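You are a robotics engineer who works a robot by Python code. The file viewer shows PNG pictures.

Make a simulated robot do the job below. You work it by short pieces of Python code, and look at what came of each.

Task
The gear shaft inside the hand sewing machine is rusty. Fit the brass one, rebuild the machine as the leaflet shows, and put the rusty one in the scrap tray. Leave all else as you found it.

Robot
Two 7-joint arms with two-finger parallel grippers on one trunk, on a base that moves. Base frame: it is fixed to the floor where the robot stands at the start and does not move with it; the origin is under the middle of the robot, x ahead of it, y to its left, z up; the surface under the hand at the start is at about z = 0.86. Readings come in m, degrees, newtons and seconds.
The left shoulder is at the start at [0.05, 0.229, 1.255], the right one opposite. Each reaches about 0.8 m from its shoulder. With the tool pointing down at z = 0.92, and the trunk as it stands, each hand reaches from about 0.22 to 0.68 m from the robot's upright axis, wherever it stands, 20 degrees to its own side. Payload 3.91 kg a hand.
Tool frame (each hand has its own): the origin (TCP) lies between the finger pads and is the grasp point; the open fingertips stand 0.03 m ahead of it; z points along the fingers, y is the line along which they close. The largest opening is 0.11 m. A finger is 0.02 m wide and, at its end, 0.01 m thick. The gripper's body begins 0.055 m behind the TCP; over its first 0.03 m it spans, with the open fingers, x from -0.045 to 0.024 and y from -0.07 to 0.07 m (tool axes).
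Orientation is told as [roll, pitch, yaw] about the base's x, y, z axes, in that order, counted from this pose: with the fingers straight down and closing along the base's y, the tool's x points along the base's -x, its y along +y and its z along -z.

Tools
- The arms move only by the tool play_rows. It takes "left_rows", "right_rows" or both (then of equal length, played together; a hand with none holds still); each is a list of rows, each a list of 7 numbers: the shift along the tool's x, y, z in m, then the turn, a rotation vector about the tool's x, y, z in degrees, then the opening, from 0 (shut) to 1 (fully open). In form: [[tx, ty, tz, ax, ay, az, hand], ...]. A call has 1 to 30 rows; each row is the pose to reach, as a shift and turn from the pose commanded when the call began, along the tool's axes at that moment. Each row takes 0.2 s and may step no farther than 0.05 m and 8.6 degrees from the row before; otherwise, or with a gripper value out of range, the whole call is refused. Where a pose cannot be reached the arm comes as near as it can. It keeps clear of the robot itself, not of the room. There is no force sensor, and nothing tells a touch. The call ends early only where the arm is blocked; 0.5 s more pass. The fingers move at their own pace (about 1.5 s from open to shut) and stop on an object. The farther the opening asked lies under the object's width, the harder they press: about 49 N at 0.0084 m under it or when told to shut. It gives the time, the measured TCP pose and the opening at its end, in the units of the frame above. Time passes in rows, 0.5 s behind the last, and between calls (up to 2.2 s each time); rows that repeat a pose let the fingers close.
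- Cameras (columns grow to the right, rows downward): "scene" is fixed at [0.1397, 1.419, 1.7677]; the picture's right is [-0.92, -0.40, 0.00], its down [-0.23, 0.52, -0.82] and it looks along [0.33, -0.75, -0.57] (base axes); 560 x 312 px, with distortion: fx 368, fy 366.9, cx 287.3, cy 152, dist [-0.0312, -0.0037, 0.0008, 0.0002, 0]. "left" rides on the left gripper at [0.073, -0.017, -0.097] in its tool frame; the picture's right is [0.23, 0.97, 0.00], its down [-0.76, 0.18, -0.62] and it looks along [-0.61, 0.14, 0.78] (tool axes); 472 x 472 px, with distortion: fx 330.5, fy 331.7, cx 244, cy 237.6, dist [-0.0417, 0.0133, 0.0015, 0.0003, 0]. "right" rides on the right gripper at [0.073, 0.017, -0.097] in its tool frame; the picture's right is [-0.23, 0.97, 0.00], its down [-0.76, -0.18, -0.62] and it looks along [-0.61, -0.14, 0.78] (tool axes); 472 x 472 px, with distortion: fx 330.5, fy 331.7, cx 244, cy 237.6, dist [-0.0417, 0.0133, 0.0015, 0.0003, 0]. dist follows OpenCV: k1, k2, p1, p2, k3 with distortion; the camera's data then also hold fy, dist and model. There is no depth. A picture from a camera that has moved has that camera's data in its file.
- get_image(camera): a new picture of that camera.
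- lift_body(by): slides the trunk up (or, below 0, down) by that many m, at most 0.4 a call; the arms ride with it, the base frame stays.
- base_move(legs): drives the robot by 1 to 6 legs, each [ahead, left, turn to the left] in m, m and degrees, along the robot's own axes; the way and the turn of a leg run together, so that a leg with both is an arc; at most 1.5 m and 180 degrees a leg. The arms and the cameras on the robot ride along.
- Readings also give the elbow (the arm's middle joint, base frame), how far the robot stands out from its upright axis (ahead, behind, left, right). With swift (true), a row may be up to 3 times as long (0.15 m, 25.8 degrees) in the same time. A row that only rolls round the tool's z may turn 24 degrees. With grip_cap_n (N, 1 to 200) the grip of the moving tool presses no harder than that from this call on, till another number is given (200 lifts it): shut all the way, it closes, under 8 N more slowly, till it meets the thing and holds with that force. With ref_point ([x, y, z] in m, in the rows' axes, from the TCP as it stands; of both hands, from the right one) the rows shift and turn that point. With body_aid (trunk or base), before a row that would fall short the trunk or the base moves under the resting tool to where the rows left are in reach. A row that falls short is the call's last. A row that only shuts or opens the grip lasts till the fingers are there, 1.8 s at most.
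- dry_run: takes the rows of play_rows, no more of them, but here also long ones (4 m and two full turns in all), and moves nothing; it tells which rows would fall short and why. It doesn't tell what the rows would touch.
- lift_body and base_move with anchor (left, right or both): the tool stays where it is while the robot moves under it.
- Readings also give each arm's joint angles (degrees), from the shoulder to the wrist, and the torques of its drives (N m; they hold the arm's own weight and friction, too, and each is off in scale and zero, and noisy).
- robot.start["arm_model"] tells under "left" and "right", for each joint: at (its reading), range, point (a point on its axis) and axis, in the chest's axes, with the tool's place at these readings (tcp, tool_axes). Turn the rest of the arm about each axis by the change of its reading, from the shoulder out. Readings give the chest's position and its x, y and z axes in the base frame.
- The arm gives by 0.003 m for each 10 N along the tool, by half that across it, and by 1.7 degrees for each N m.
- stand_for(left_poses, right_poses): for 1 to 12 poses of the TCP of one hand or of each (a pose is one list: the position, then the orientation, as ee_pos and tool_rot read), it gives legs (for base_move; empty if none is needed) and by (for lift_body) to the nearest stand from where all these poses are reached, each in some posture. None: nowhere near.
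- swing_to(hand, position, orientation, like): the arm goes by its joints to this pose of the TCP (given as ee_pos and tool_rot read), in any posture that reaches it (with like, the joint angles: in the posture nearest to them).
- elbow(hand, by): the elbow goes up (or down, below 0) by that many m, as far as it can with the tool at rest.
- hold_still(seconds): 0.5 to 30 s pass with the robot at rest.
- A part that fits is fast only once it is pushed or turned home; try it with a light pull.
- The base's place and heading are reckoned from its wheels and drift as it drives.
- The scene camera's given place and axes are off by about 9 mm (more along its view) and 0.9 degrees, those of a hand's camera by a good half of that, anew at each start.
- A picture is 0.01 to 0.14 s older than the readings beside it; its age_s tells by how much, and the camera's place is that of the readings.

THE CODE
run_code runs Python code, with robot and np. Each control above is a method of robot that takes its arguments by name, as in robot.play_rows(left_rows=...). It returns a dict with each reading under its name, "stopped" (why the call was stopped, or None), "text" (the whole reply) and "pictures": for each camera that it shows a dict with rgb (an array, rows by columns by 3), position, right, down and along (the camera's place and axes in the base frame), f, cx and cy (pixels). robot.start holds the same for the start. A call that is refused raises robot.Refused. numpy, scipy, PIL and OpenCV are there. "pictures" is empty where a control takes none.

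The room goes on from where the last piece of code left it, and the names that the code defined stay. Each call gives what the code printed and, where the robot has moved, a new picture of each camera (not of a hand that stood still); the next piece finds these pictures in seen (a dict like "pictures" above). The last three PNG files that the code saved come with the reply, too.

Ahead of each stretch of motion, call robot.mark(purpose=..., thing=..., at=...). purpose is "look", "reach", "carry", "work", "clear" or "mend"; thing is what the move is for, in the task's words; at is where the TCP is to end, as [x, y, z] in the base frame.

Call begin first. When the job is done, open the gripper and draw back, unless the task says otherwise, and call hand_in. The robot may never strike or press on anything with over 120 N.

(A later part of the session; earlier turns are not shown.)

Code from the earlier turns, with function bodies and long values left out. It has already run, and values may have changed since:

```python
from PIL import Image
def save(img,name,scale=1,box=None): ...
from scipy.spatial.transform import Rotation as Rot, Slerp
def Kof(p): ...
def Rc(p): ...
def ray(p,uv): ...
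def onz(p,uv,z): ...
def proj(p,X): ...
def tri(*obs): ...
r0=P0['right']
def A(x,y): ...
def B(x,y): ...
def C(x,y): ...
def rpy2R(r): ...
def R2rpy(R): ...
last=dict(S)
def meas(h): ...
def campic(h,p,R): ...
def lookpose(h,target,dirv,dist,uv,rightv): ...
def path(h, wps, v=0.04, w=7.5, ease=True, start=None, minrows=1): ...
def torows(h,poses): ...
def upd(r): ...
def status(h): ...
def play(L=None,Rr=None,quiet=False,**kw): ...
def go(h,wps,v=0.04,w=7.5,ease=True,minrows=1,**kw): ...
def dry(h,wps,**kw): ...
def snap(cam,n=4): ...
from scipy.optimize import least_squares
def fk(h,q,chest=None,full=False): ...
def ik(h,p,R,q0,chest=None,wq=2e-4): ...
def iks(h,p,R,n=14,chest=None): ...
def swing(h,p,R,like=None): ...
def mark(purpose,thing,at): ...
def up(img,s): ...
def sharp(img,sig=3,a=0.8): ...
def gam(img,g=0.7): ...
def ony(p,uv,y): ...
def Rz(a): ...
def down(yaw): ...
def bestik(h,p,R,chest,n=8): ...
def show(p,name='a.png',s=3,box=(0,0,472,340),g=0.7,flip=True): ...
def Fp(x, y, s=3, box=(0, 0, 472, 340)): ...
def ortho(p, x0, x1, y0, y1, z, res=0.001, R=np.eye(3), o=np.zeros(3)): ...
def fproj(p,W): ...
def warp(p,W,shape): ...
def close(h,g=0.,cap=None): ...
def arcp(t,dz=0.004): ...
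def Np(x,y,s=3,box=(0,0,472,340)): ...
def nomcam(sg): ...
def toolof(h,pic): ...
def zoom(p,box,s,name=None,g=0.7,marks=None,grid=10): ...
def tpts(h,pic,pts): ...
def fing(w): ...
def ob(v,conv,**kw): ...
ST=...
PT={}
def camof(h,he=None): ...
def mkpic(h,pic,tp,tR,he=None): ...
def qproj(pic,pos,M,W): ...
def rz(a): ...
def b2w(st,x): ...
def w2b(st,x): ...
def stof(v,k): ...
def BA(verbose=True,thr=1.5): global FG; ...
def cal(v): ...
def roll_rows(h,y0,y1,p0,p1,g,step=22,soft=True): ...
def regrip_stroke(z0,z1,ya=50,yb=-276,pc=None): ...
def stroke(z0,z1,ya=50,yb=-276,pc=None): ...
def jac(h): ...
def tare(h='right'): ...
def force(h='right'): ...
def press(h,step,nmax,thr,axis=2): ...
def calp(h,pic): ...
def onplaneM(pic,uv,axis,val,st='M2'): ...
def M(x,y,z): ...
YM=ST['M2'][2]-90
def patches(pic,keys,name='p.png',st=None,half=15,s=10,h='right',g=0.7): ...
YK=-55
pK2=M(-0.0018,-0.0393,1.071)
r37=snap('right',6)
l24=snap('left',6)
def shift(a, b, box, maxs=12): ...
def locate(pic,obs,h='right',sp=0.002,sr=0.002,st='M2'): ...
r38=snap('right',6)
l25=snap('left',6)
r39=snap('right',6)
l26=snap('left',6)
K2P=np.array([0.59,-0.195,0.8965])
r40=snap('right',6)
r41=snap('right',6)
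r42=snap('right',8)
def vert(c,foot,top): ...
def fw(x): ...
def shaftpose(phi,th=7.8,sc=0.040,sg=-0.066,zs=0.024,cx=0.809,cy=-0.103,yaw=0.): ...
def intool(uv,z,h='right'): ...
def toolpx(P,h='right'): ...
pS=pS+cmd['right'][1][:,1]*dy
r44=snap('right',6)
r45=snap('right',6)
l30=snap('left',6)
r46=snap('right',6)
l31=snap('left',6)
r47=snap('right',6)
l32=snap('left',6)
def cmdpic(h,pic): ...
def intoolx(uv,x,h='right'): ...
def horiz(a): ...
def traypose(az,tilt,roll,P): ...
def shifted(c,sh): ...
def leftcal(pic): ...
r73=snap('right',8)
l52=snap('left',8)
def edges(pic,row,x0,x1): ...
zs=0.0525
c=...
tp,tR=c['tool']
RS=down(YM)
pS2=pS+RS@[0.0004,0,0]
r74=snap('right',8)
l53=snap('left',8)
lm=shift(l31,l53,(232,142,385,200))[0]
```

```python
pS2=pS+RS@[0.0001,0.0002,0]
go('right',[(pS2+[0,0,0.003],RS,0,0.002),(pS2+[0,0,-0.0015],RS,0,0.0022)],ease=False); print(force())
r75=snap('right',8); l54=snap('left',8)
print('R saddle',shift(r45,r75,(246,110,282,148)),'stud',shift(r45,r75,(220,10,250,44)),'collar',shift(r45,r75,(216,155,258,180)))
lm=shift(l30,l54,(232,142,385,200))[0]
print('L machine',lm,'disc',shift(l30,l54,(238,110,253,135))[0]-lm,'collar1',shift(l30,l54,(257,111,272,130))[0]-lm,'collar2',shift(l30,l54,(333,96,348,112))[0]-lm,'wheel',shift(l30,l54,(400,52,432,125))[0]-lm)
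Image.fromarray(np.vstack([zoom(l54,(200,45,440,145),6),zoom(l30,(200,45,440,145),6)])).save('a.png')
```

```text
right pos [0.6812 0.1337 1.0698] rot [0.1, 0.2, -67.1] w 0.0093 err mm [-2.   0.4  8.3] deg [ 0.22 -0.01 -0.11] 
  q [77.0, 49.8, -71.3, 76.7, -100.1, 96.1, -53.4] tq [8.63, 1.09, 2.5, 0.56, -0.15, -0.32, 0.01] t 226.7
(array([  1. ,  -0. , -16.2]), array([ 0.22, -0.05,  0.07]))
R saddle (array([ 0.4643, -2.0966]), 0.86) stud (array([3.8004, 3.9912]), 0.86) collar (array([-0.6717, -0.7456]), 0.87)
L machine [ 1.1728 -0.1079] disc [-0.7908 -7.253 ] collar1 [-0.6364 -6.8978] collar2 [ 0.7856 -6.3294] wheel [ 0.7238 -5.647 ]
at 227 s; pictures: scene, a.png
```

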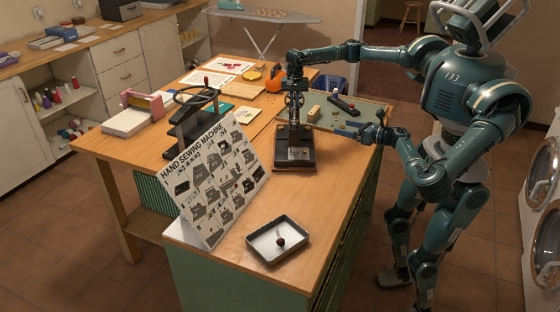

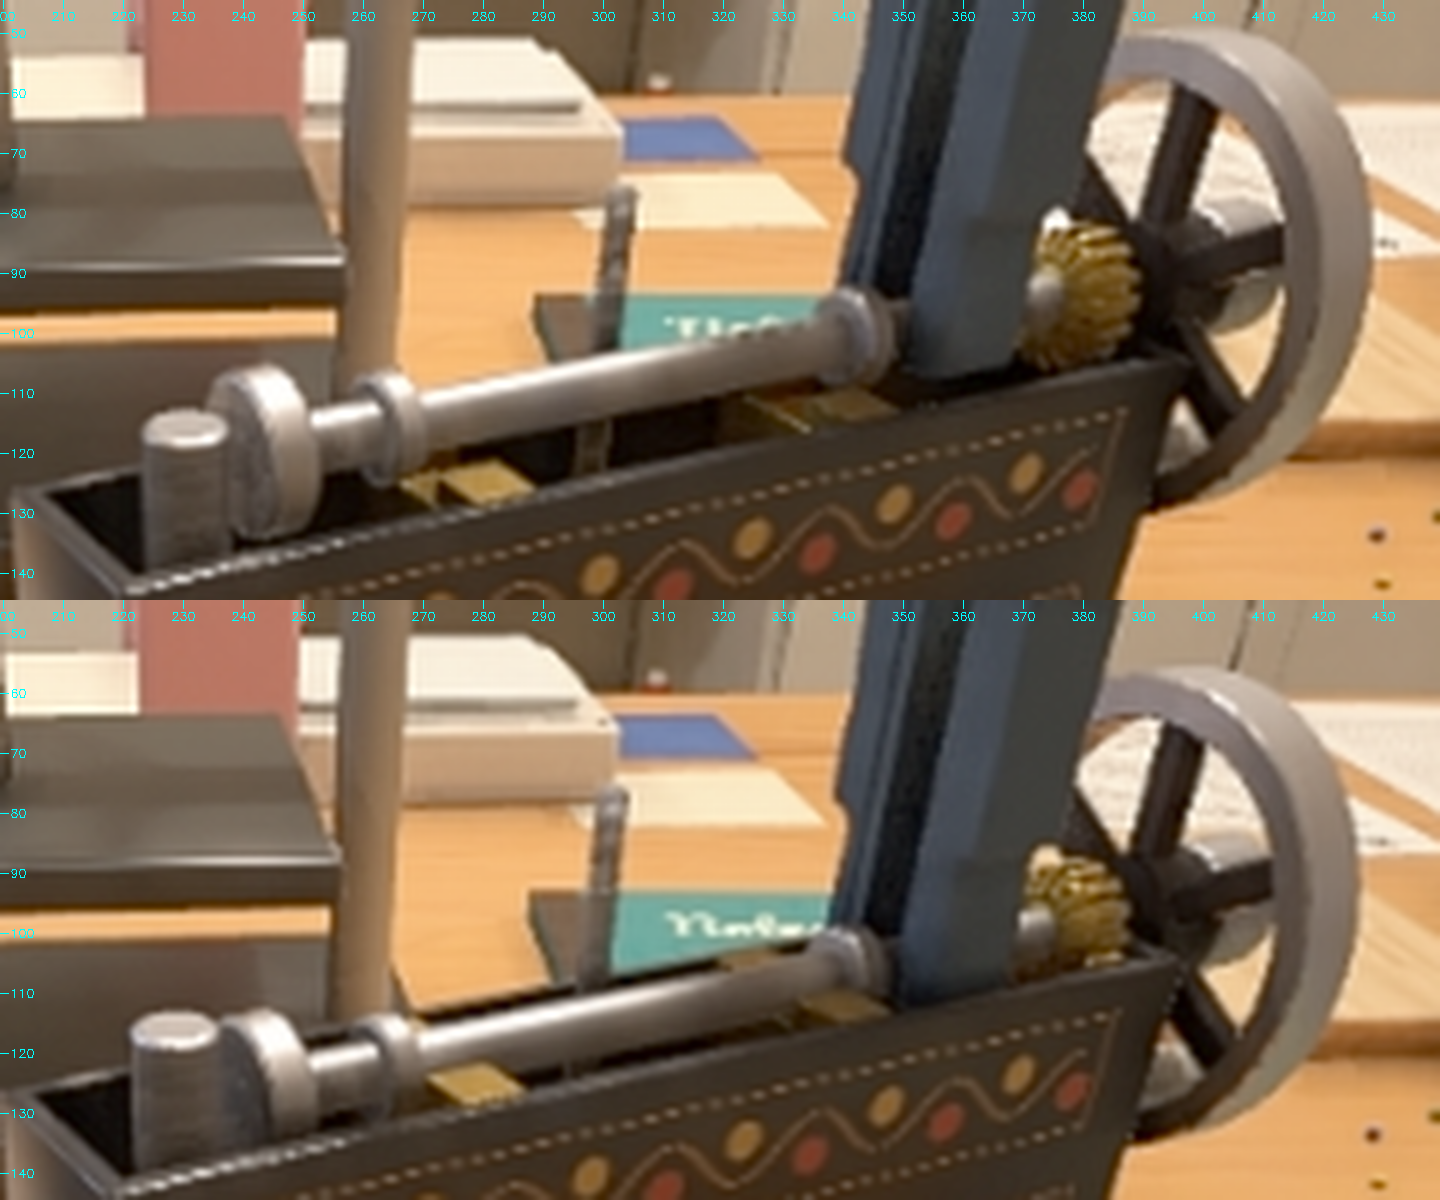

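```python
def relpose(a,b,feats,T0,guess=np.zeros(3),maxs=14):
    # feats: (box, 3D point in the machine frame); how the tool of picture b stands against picture a (tool axes of a, mm)
    cm=camof('right');W=np.array([M(*x) for _,x in feats]);sh=[shift(a,b,bx,maxs) for bx,_ in feats];D=np.array([s[0] for s in sh])
    tp,tR=T0;u0=qproj(a,tp+tR@cm[0],tR@cm[1],W)
    def f(x):
        R=tR@Rot.from_rotvec(x[3:6]).as_matrix();p=tp+tR@x[:3]
        return np.r_[((qproj(a,p+R@cm[0],R@cm[1],W)-u0-D)/0.25).ravel(),(x[:3]-guess)/0.003,x[3:]/0.002]
    s=least_squares(f,np.zeros(6),x_scale=1e-3); print('rel',np.round(s.x[:3]*1e3,2),np.round(np.degrees(s.x[3:]),2),'res',np.round(np.abs(s.fun[:-6]).max()*.25,2),'q',[q for _,q in sh]); return s.x
def autofeats(T0,keys,half=12):
    c=mkpic('right',r0,*T0);out=[]
    for k in keys:
        x=PT[k] if isinstance(k,str) else np.array(k);u_,v_=proj(c,M(*x))[0]
        out.append(((int(max(0,u_-half)),int(max(0,v_-half)),int(min(472,u_+half)),int(v_+half)),x))
    return out
FS=autofeats((pS,RS),['m_nut','m_bnut','m_s2NB','m_s2WB','m_s2WF','m_bedWB'])
x=relpose(r45,r75,FS,(pS,RS),guess=np.array([0,0,-0.006]))
x=relpose(r45,r74,FS,(pS,RS),guess=np.array([0,0,-0.008]))
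x=relpose(r45,r44,FS,(pS,RS))
```

```text
rel [ 1.73 -0.26 -6.82] [-0.1   0.29 -0.14] res 0.34 q [0.84, 0.98, 0.97, 0.95, 0.92, 0.98]
rel [ 1.41 -0.12 -8.01] [ 0.06  0.22 -0.06] res 0.29 q [0.84, 0.96, 0.96, 0.96, 0.92, 1.0]
rel [ 0.18  0.01 -0.19] [ 0.    0.01 -0.01] res 0.07 q [0.98, 0.98, 0.98, 0.99, 0.99, 1.0]
at 227 s; pictures: none, as the robot has not moved
```

```python
mark('mend','main shaft',pS)
pS3=pS2+RS@[-0.0017,0.0002,0]
play(Rr=[(pS2+[0,0,0.004],RS,0),(pS2+[0,0,0.009],RS,0),(pS3+[0,0,0.0095],RS,0),(pS3+[0,0,0.009],RS,0)]); print(force())
r76=snap('right',8); x=relpose(r45,r76,FS,(pS,RS),guess=np.array([0,0,-0.008]))
```

```text
right pos [0.6835 0.1319 1.074 ] rot [-0.1, 0.0, -66.9] w 0.0093 err mm [-0.5  0.1  2. ] deg [-0.04  0.09  0.09] 
  q [77.4, 50.0, -71.3, 76.7, -99.9, 96.8, -53.7] tq [16.47, 1.86, 7.19, 1.7, 0.04, -0.03, 0.09] t 227.6
(array([-0.9, -1. ,  0.4]), array([ 0.23, -0.08, -0.01]))
rel [-0.83 -0.14 -9.07] [ 0.06  0.16 -0.07] res 0.36 q [0.87, 0.98, 0.97, 0.96, 0.83, 0.98]
at 228 s; pictures: scene
```

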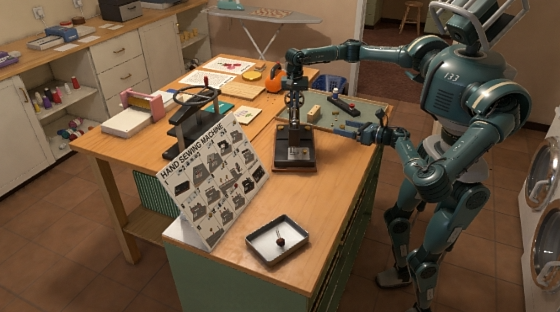

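```python
mark('work','main shaft',pS3)
go('right',[(pS3+[0,0,0.003],RS,0,0.002)],ease=False); F=force(); print(F)
r77=snap('right',8); x=relpose(r45,r77,FS,(pS,RS),guess=np.array([0,0,-0.003]))
if x[2]>-0.0052:
    go('right',[(pS3+[0,0,-0.0025],RS,0,0.002)],ease=False); print(force())
    r78=snap('right',8); l55=snap('left',8); x=relpose(r45,r78,FS,(pS,RS))
    lm=shift(l30,l55,(232,142,385,200))[0]
    print('L machine',lm,'disc',shift(l30,l55,(238,110,253,135))[0]-lm,'collar1',shift(l30,l55,(257,111,272,130))[0]-lm,'collar2',shift(l30,l55,(333,96,348,112))[0]-lm,'wheel',shift(l30,l55,(400,52,432,125))[0]-lm)
    Image.fromarray(np.vstack([zoom(l55,(200,45,440,145),6),zoom(l30,(200,45,440,145),6)])).save('a.png')
```

```text
right pos [0.6829 0.1323 1.0648] rot [-0.1, 0.1, -67.0] w 0.0093 err mm [-1.1  0.5 -1.2] deg [ 0.05  0.13 -0.01] 
  q [76.6, 50.0, -71.4, 76.9, -100.1, 96.0, -53.6] tq [16.83, 1.15, 6.65, 1.58, -0.07, 0.03, 0.07] t 228.6
(array([-0.6, -0.4,  0.1]), array([ 0.03, -0.09,  0.01]))
rel [-0.61 -0.88 -2.22] [ 0.04  0.22 -0.05] res 0.5 q [0.96, 0.96, 0.97, 0.93, 0.91, 0.98]
right pos [0.6841 0.1322 1.0621] rot [0.0, 0.0, -67.0] w 0.0093 err mm [0.1 0.4 1.6] deg [ 0.    0.   -0.01] 
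  q [76.4, 49.9, -71.6, 76.6, -100.3, 95.6, -53.7] tq [13.75, 0.72, 5.46, 1.1, -0.12, -0.25, 0.08] t 229.5
(array([ 0.6,  0.5, -5.9]), array([ 0.09, -0.05,  0.  ]))
rel [-0.25 -0.13  0.33] [ 0.02  0.16 -0.14] res 0.46 q [0.98, 0.94, 0.96, 0.95, 0.98, 0.99]
L machine [ 1.4512 -0.0704] disc [ 0.8674 -0.1295] collar1 [0.4443 0.0699] collar2 [ 0.1135 -0.2631] wheel [-0.1058 -0.0585]
at 230 s; pictures: scene, right, a.png
```

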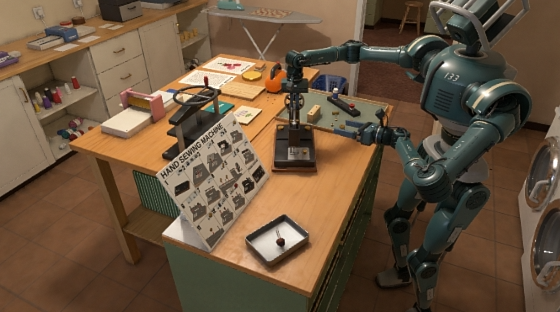

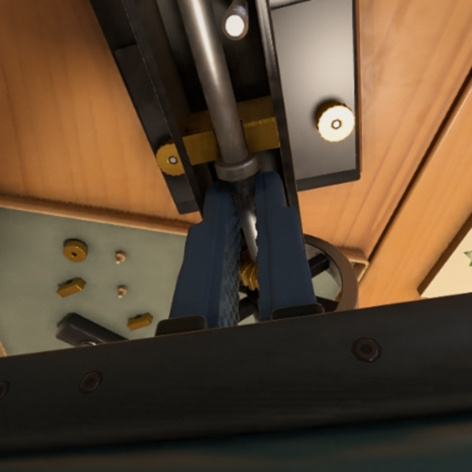

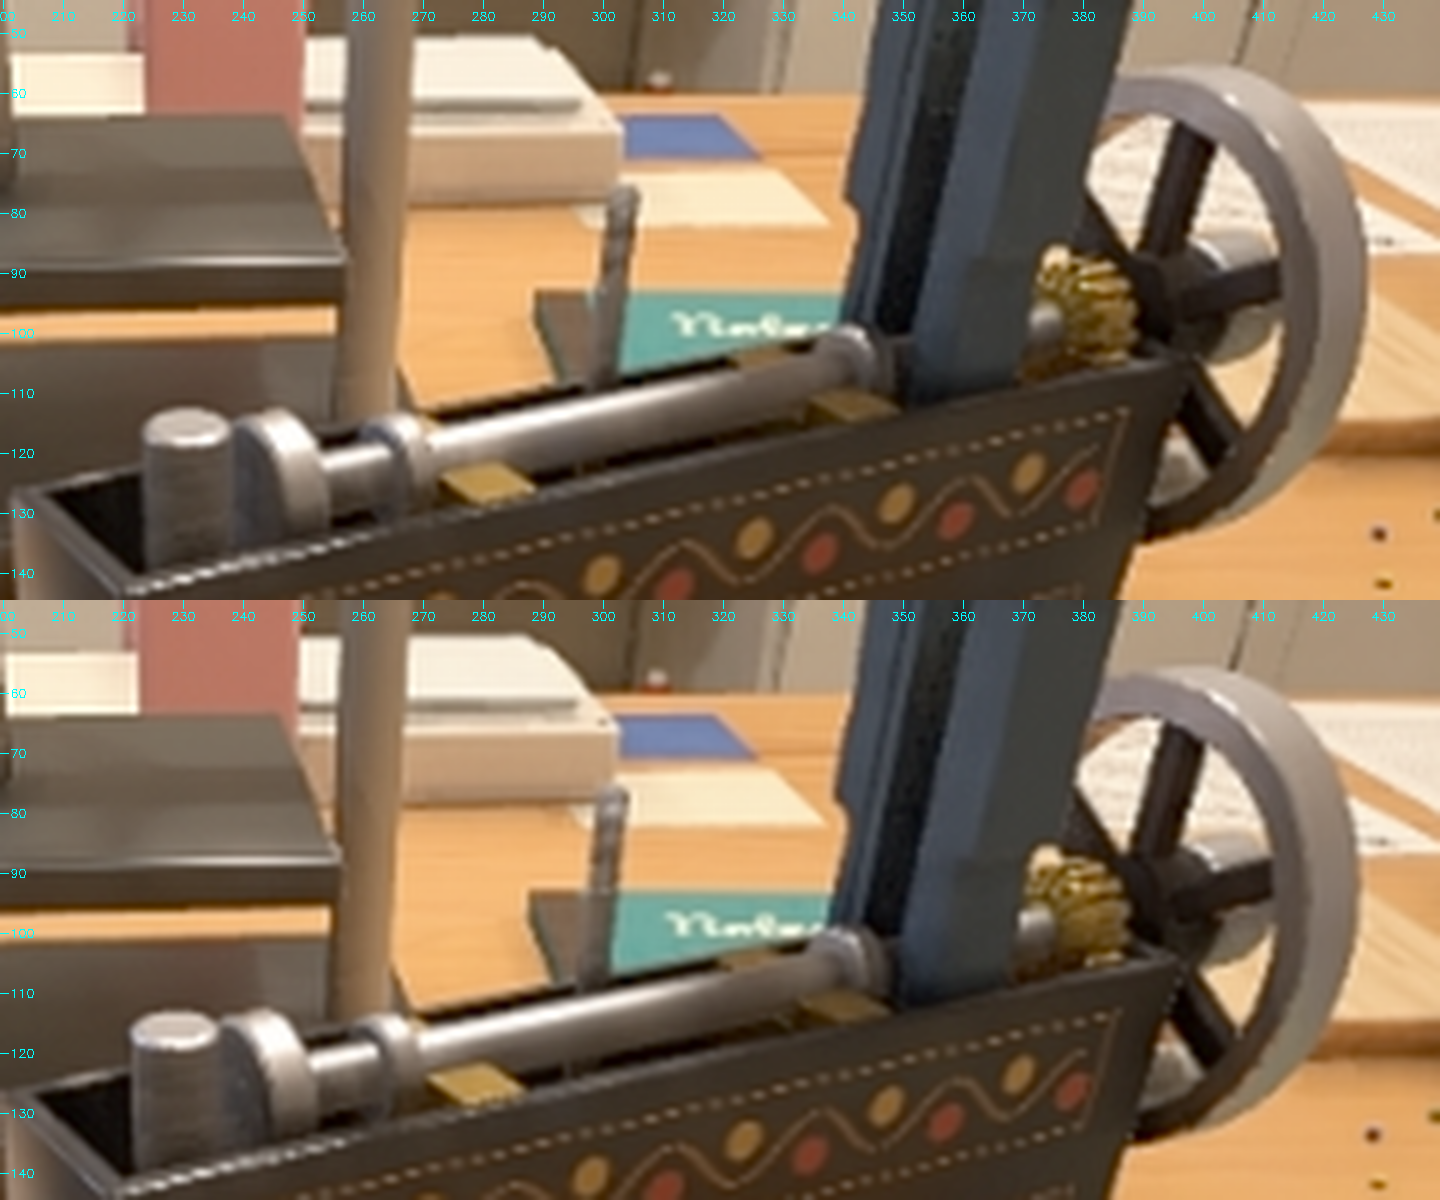

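```python
def sheet(ps,name,g=0.8):
    Image.fromarray(np.hstack([gam(p['rgb'],g) for p in ps])).save(name)
rc=snap('right',3); lc=snap('left',3)
sheet([rc,r44,r42],'a.png'); sheet([r40,r41,r38],'b.png'); sheet([lc,l25,l24],'c.png')
print(PT.keys())
```

```text
dict_keys(['m_bedNB', 'm_bedNF', 'm_bedWB', 'm_bedWF', 'm_bnut', 'm_cap', 'm_fnut', 'm_ftNB', 'm_ftNF', 'm_nut', 'm_plNB', 'm_plNF', 'm_plWB', 'm_plWF', 'm_red', 't_blkfoot', 't_blktop', 't_peg1', 't_peg2', 'm_c1NB', 'm_c1NF', 'm_c1WB', 'm_c1WF', 'm_c2NB', 'm_c2NF', 'm_c2WB', 'm_c2WF', 'm_endF', 'm_gear', 'm_s2NB', 'm_s2NF', 'm_s2WB', 'm_s2WF'])
at 230 s; pictures: a.png, b.png, c.png
```

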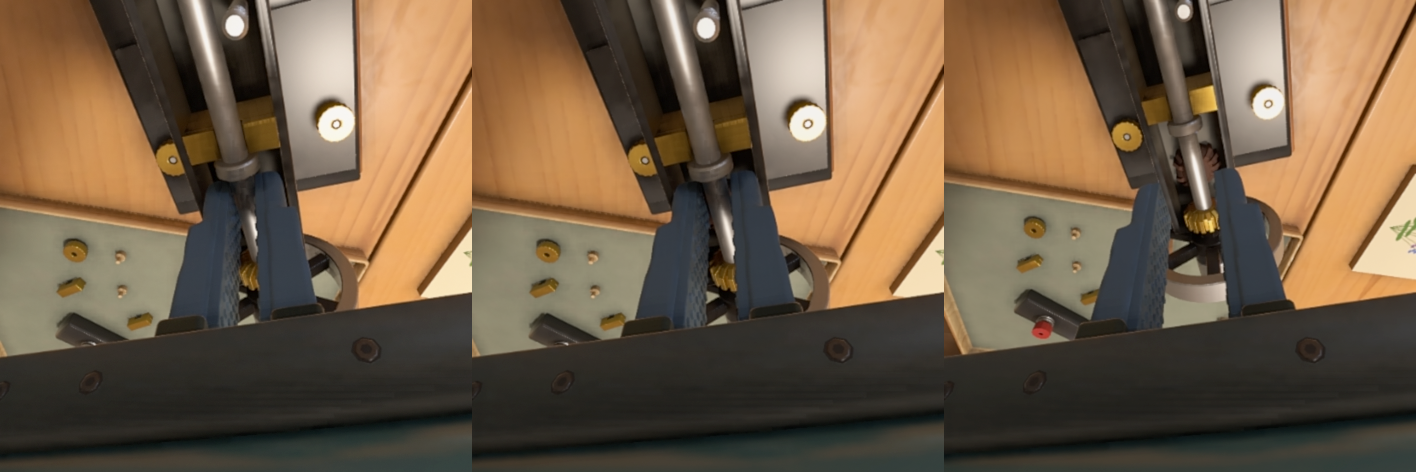

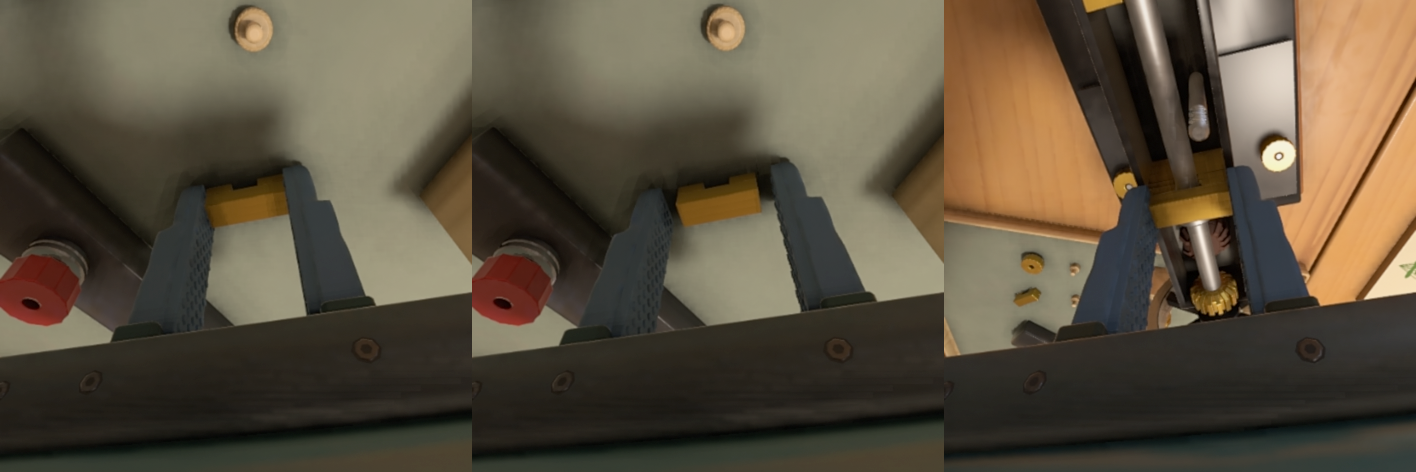

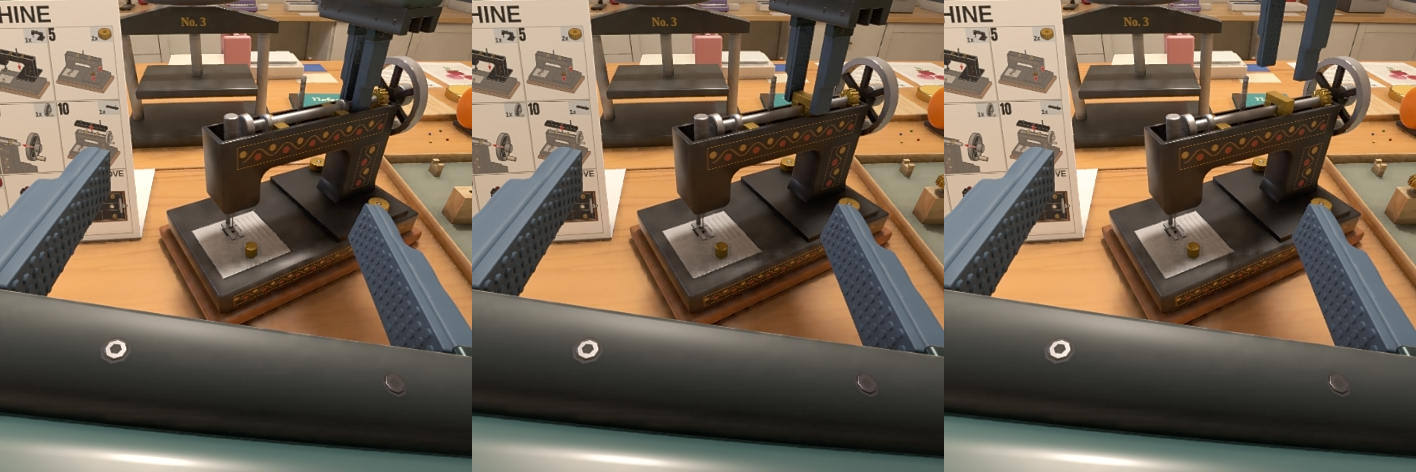

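```python
mark('clear','main shaft',pS3+[0,0,0.045])
go('right',[(pS3,RS,0)],quiet=True)
close('right',0.118)
go('right',[(pS3+[0,0,0.022],RS,0.118,0.012),(pS3+[0,0,0.03],RS,0.118,0.02),(pS3+[0,0,0.045],RS,0.3,0.025)])
r70=snap('right');l70=snap('left')
sheet([r70,r42],'a.png')
Image.fromarray(np.vstack([zoom(l70,(190,50,440,170),4),zoom(l26,(190,50,440,170),4)])).save('b.png')
```

```text
right pos [0.6843 0.1324 1.0622] rot [-0.2, 0.1, -67.0] w 0.0132 err mm [ 0.3  0.6 -0.8] deg [ 0.01  0.22 -0.01] 
  q [76.4, 49.8, -71.5, 76.4, -100.2, 95.8, -53.8] tq [14.62, 1.49, 5.5, 1.74, -0.06, -0.06, 0.15] t 230.7
right pos [0.6836 0.1309 1.1073] rot [-0.1, 0.1, -67.0] w 0.0333 err mm [-0.4 -0.9 -0.7] deg [ 0.05  0.13 -0.01] 
  q [80.8, 49.9, -70.1, 76.8, -98.7, 101.0, -53.5] tq [14.79, 0.43, 5.62, 0.83, 0.05, 0.05, 0.12] t 232.1
at 232 s; pictures: scene, right, a.png, b.png
```

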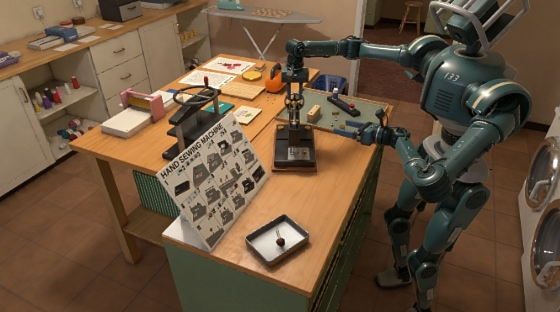

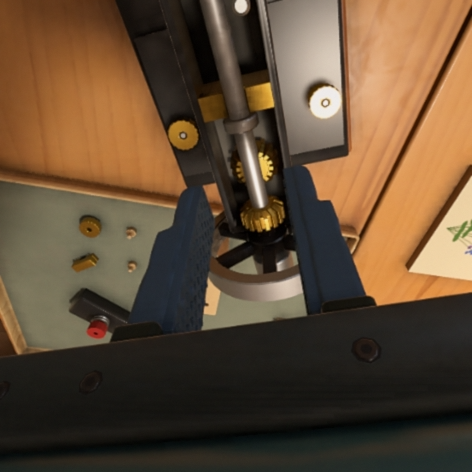

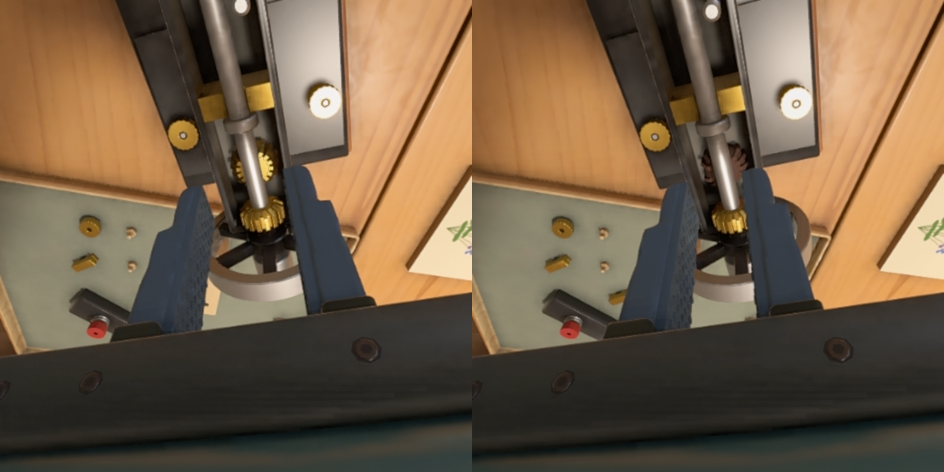

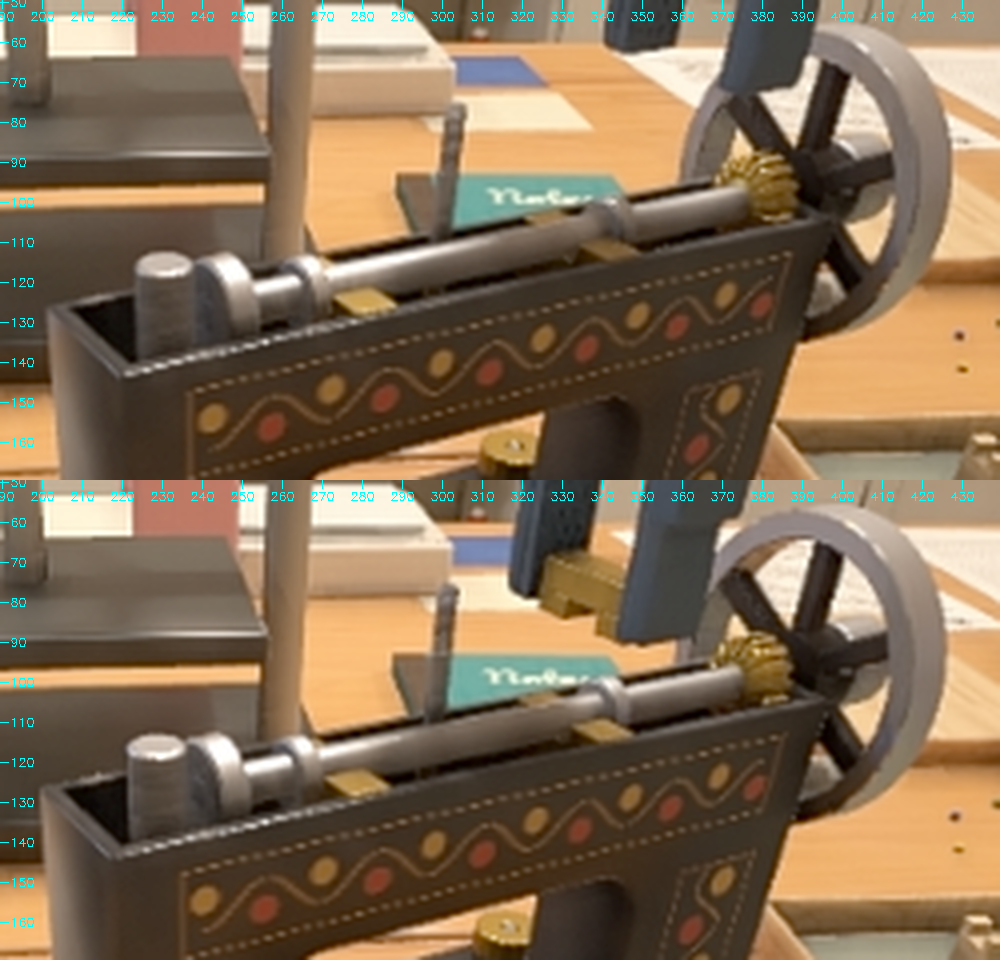

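```python
for nm,bx in dict(body=(235,140,330,165),body2=(330,115,390,160),crank=(238,110,275,135),collar=(335,96,352,112),gear=(368,85,392,106),wheel=(400,55,430,130)).items():
    print(nm,shift(l26,l70,bx))
RK=down(YK)
mark('reach','bearing cap',K2P)
go('right',[(M(-0.07,-0.06,1.12),down(-65),0.42),((0.59,-0.06,1.05),down(-58),0.42),(K2P+[0,0,0.06],RK,0.42),(K2P+[0,0,0.02],RK,0.42,0.025)])
r71=snap('right'); sheet([r71,r41],'a.png')
```

```text
body (array([ 1.392 , -0.1752]), 0.96)
body2 (array([ 1.4704, -0.0808]), 0.93)
crank (array([ 2.1401, -0.1931]), 0.97)
collar (array([ 0.9603, -0.1196]), 0.89)
gear (array([ 1.2568, -0.3469]), 0.93)
wheel (array([ 1.3726, -0.2833]), 0.96)
right pos [ 0.5893 -0.1939  0.9147] rot [0.1, 0.2, -55.3] w 0.0462 err mm [-0.7  1.1 -1.8] deg [ 0.22  0.03 -0.3 ] 
  q [49.9, 97.2, -87.0, 96.5, -88.9, 52.9, -91.2] tq [4.89, 8.65, 4.56, 0.24, -0.03, -0.06, 0.15] t 235.2
at 235 s; pictures: scene, right, a.png
```

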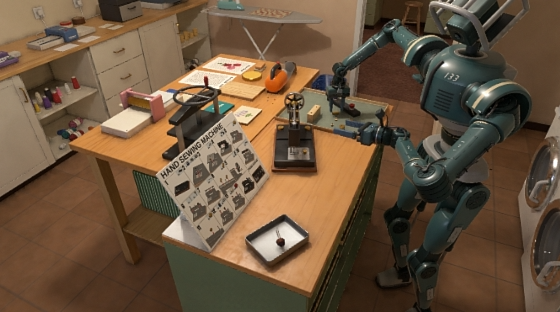

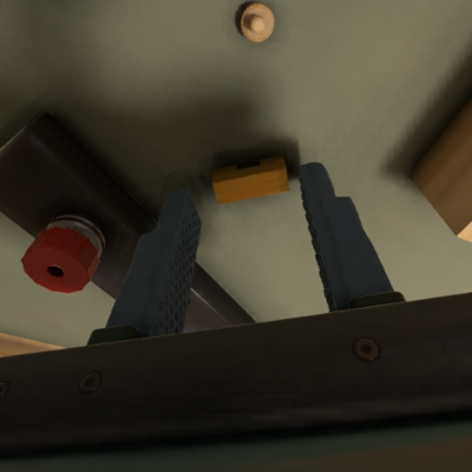

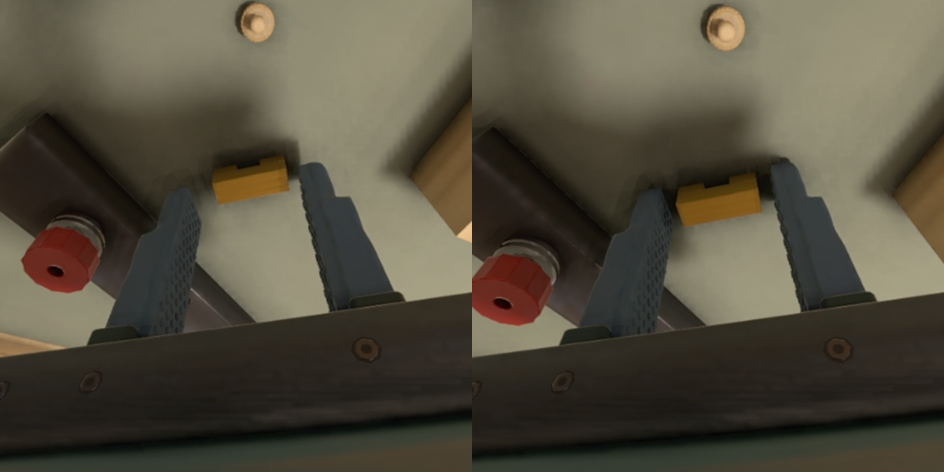

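```python
for k in PT:
    if k.startswith(('m_c','m_s2','m_nut')): print(k,PT[k])
Image.fromarray(np.vstack([np.hstack([zoom(r71,(190,140,330,240),5),zoom(r41,(190,140,330,240),5)]),np.hstack([zoom(r40,(190,140,330,240),5),zoom(r38,(190,140,330,240),5)])])).save('a.png')
```

```text
m_cap [-0.0016 -0.075   1.1142]
m_nut [0.01   0.0004 1.0729]
m_c1NB [0.014  0.0475 1.0514]
m_c1NF [-0.0191  0.0477  1.0516]
m_c1WB [0.0144 0.0357 1.051 ]
m_c1WF [-0.0189  0.0361  1.0526]
m_c2NB [ 0.0145 -0.0335  1.0509]
m_c2NF [-0.0185 -0.0328  1.0518]
m_c2WB [ 0.0149 -0.0453  1.051 ]
m_c2WF [-0.0184 -0.0442  1.0527]
m_s2NB [ 0.0158 -0.0334  1.0367]
m_s2NF [-0.0198 -0.0333  1.0357]
m_s2WB [ 0.016  -0.0456  1.0363]
m_s2WF [-0.0199 -0.0455  1.0358]
at 235 s; pictures: a.png
```

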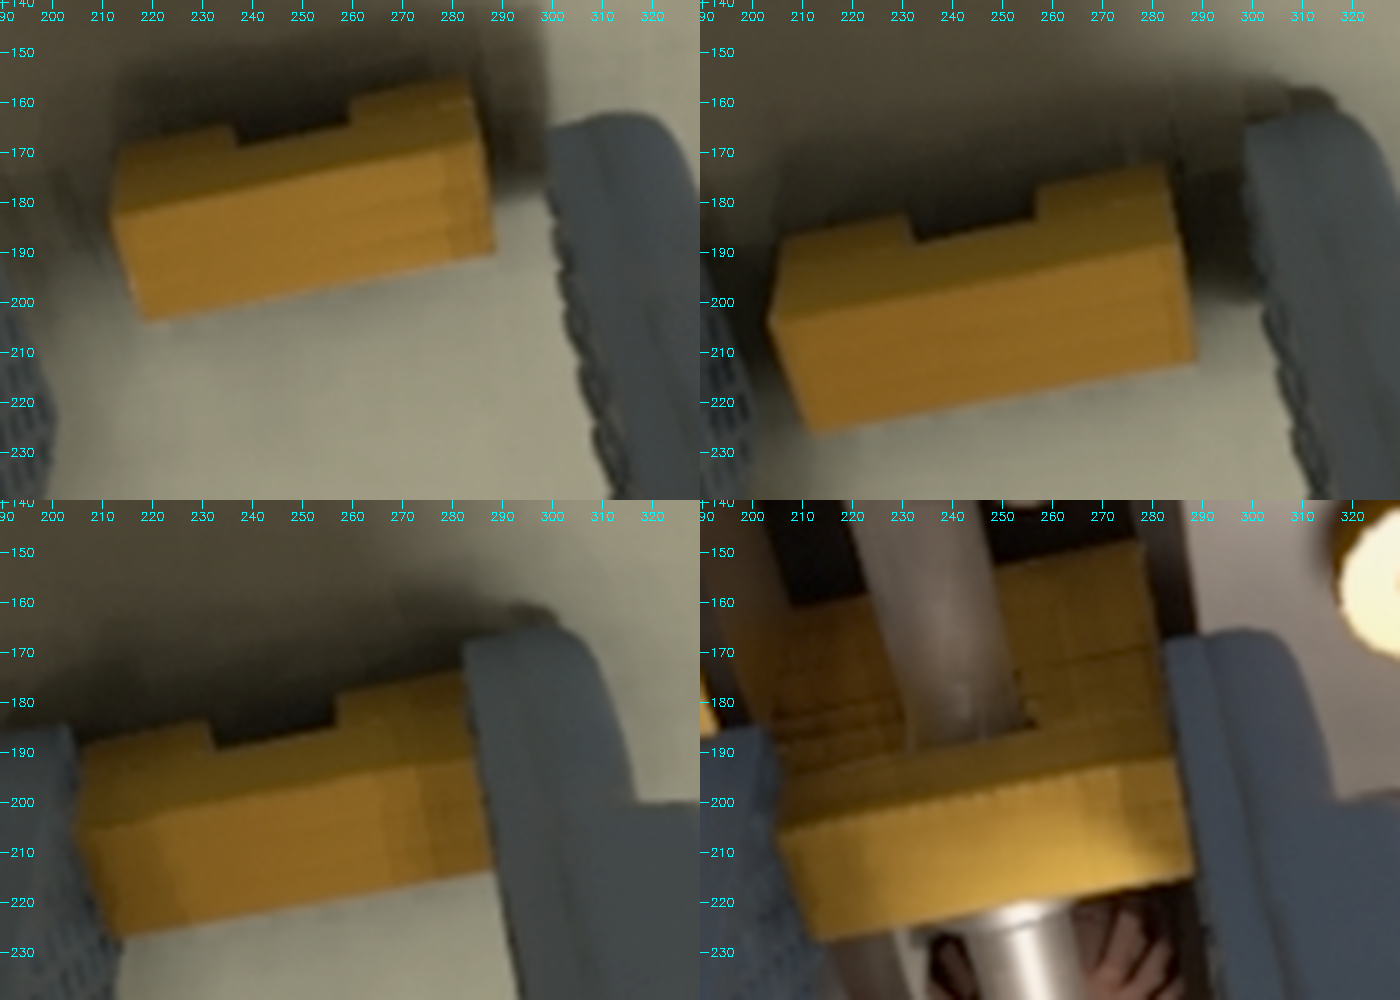

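```python
c41=[(203.5,203.5),(284,188.5),(288.5,211.5),(211.5,226.5)]; c71=[(211.5,182),(284.5,169),(288.5,190),(218,204)]; c40=[(204,205.5),(284.5,190),(288.5,213),(212,227.5)]
for z in(0.0185,0.0195):
  A=np.array([intool(u,z) for u in c41]);print('41',np.round(A.mean(0)*1e3,1),np.round(np.linalg.norm(A[0]-A[1])*1e3,1),np.round(np.linalg.norm(A[2]-A[3])*1e3,1))
  A=np.array([intool(u,z) for u in c40]);print('40',np.round(A.mean(0)*1e3,1),np.round(np.linalg.norm(A[0]-A[1])*1e3,1))
  for dz in (0.018,0.02):
    B=np.array([intool(u,z+dz) for u in c71]);print('71',dz,np.round(B.mean(0)*1e3,1),np.round(np.linalg.norm(B[0]-B[1])*1e3,1),np.round(np.linalg.norm(B[2]-B[3])*1e3,1), np.degrees(np.arctan2(*( (B[1]+B[2]-B[0]-B[3])[:2]))))
```

```text
41 [ 1.9  0.3 18.5] 32.7 32.9
40 [ 1.2  0.3 18.5] 32.8
71 0.018 [ 1.   1.9 36.5] 32.7 33.2 -0.4996253765207983
71 0.02 [-0.1  1.7 38.5] 33.2 33.7 -0.4996253765207696
41 [ 1.3  0.1 19.5] 32.9 33.2
40 [ 0.5  0.1 19.5] 33.1
71 0.018 [ 0.5  1.8 37.5] 33.0 33.5 -0.49962537652078387
71 0.02 [-0.7  1.6 39.5] 33.5 34.0 -0.4996253765207673
at 235 s; pictures: none, as the robot has not moved
```

```python
K2G=K2P+RK@np.array([-0.0002,0.0014,0])+[0,0,0.0003]
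go('right',[(K2G,RK,0.38)],v=0.012)
r72=snap('right'); print(shift(r40,r72,(215,172,278,232)), shift(r41,r72,(230,0,280,55)))
Image.fromarray(np.hstack([zoom(r72,(190,140,330,240),5),zoom(r40,(190,140,330,240),5)])).save('a.png')
```

```text
right pos [ 0.5911 -0.192   0.8981] rot [0.1, 0.2, -55.3] w 0.0422 err mm [-0.2  2.4  1.3] deg [ 0.22  0.03 -0.3 ] 
  q [48.7, 94.9, -87.9, 94.4, -89.2, 50.6, -91.0] tq [4.73, 8.2, 4.25, -0.28, 0.02, -0.06, 0.13] t 236.9
(array([-2.5578,  0.0164]), 0.91) (array([-3.2399,  2.7312]), 0.97)
at 237 s; pictures: scene, right, a.png
```

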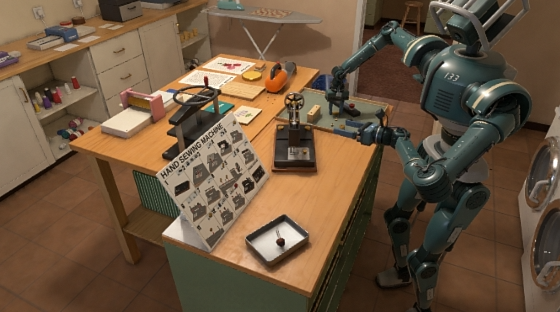

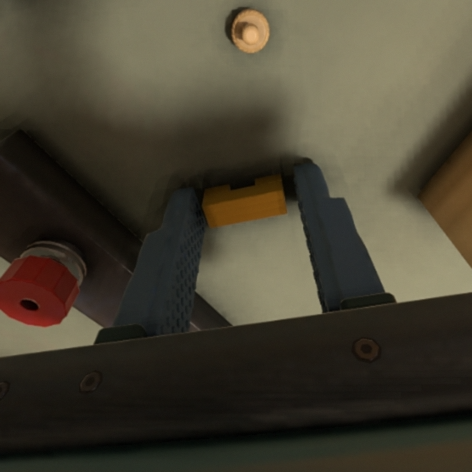

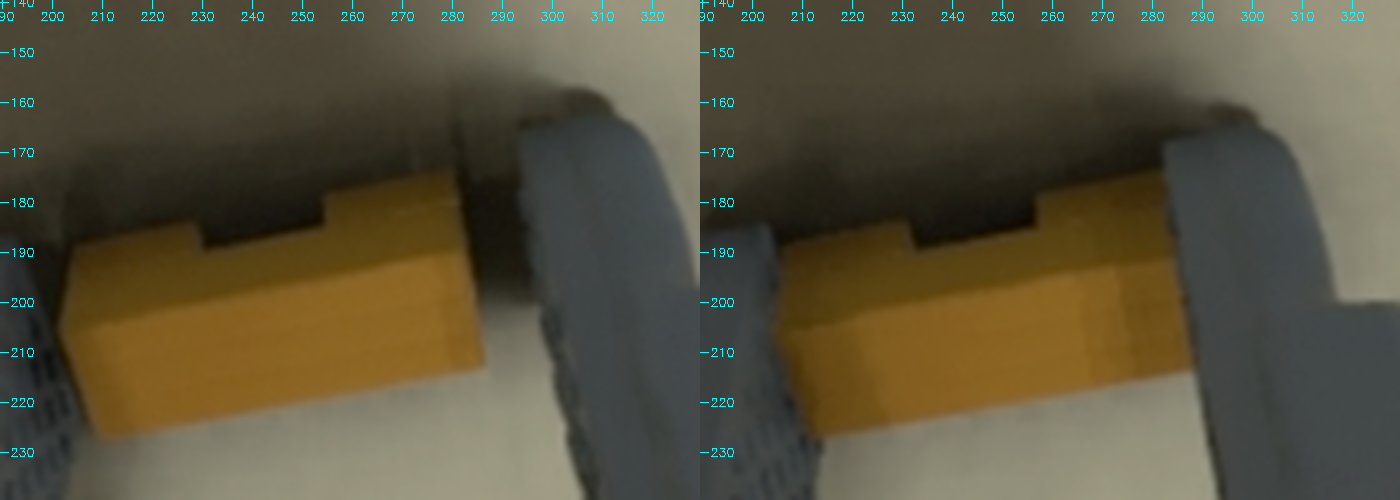

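```python
close('right',0)
r73=snap('right',3); print('in hand',shift(r40,r73,(215,172,278,232)))
w=last['right_gripper_width']
if 0.030<w<0.035:
    mark('carry','bearing cap',pK2)
    go('right',[(K2G+[0,0,0.04],RK,0,0.025),((0.59,-0.06,1.05),down(-58),0),(M(-0.07,-0.04,1.12),down(-65),0),(pK2+[0,0,0.042],RS,0,0.03),(pK2+[0,0,0.024],RS,0,0.015)])
    r74=snap('right'); l74=snap('left'); print('in hand',shift(r39,r74,(215,180,278,228)))
    sheet([r74,r39],'a.png')
    Image.fromarray(np.vstack([zoom(l74,(190,50,440,170),4),zoom(l26,(190,50,440,170),4)])).save('b.png')
```

```text
right pos [ 0.591  -0.1922  0.8979] rot [0.1, 0.2, -55.3] w 0.0328 err mm [-0.3  2.2  1.1] deg [ 0.22  0.03 -0.3 ] 
  q [48.7, 94.9, -87.9, 94.3, -89.2, 50.6, -91.0] tq [5.11, 8.6, 4.3, 0.29, 0.03, 0.01, 0.14] t 237.5
in hand (array([-0.3966, -0.4258]), 0.96)
right pos [0.6721 0.1583 1.0937] rot [0.0, 0.0, -66.8] w 0.0328 err mm [-0.8  0.5 -1.3] deg [0.   0.   0.19] 
  q [76.9, 46.2, -67.9, 77.0, -101.8, 100.0, -50.6] tq [15.31, 1.07, 5.79, 1.72, 0.03, -0.04, 0.15] t 241.3
in hand (array([-2.1888,  1.0336]), 0.63)
at 241 s; pictures: scene, right, a.png, b.png
```

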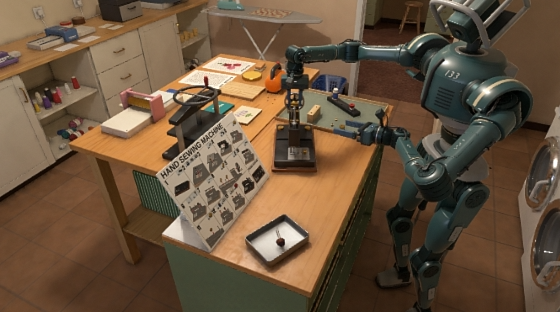

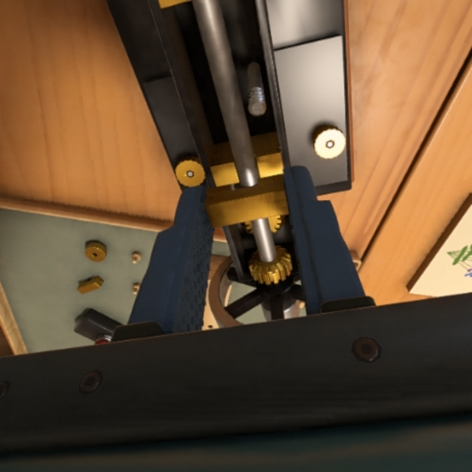

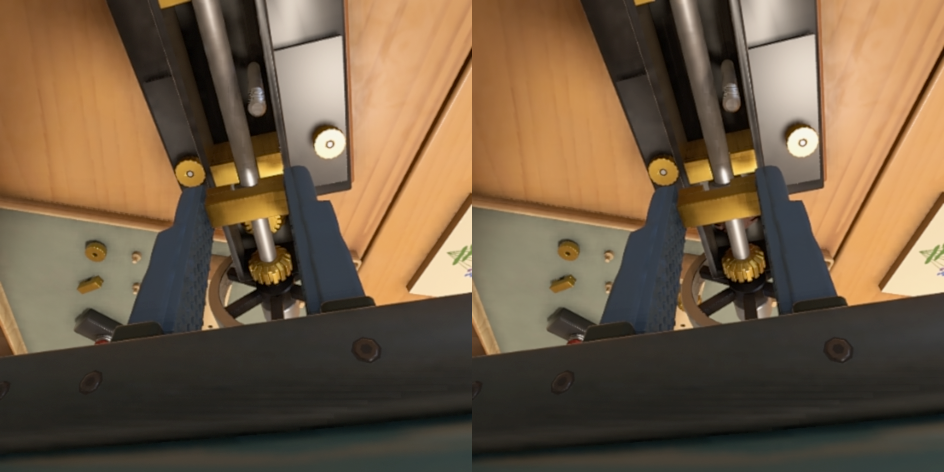

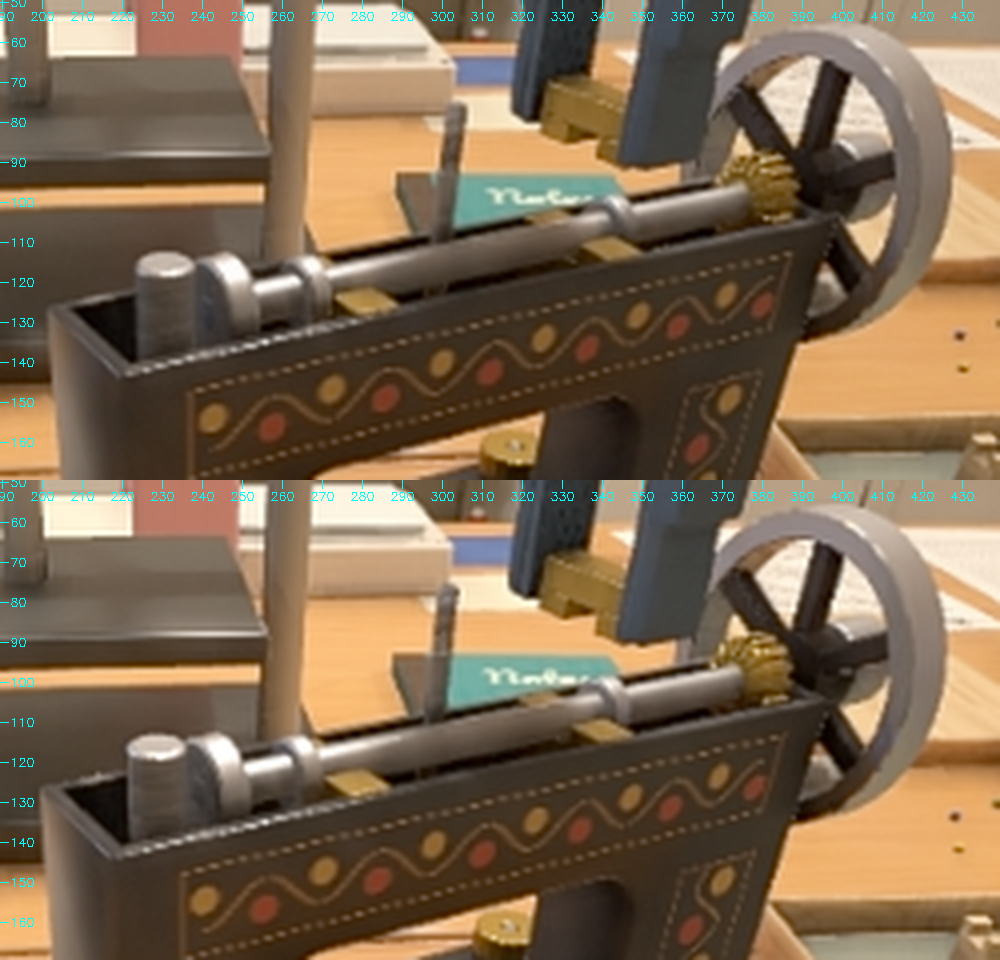

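```python
T39=(pK2+[0,0,0.024],RS)
F=autofeats(T39,['m_nut','m_fnut','m_bnut','m_bedWB','m_s2NB','m_s2NF'])+[((155,0,200,14),np.array([-0.012,0.035,1.03])),((268,30,345,55),np.array([0.05,0.02,0.905]))]
print([f[0] for f in F])
x=relpose(r39,r74,F,T39)
x=relpose(r39,r74,F[:4],T39)
Image.fromarray(np.vstack([np.hstack([zoom(r74,(190,130,330,240),5),zoom(r39,(190,130,330,240),5)]),np.hstack([zoom(r37,(190,100,330,210),5),zoom(r38,(190,130,330,240),5)])])).save('a.png')
for bx in [(200,190,225,215),(265,170,290,200),(215,215,250,230),(275,200,292,222)]: print(bx,shift(r39,r74,bx,4),shift(r38,r39,bx,4))
```

```text
[(244, 94, 268, 118), (178, 160, 202, 184), (318, 130, 342, 154), (339, 175, 363, 199), (268, 137, 292, 161), (198, 151, 222, 175), (155, 0, 200, 14), (268, 30, 345, 55)]
rel [0.74 1.01 1.54] [-0.06 -0.02  0.17] res 0.78 q [0.95, 0.98, 0.98, 0.97, 0.95, 0.91, 0.85, 0.94]
rel [0.87 1.1  1.3 ] [ 0.03 -0.05  0.06] res 0.17 q [0.95, 0.98, 0.98, 0.97]
(200, 190, 225, 215) (array([-0.1104, -0.5635]), 0.89) (array([0.0875, 0.1093]), 0.84)
(265, 170, 290, 200) (array([0.6078, 1.8957]), 0.88) (array([0.2017, 0.6695]), 0.25)
(215, 215, 250, 230) (array([-2.2014, -0.1105]), 0.85) (array([-1.9142, -0.4975]), 0.54)
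(275, 200, 292, 222) (array([ 0.1132, -0.8651]), 0.68) (array([ 0.0888, -0.2432]), 0.9)
at 241 s; pictures: a.png
```

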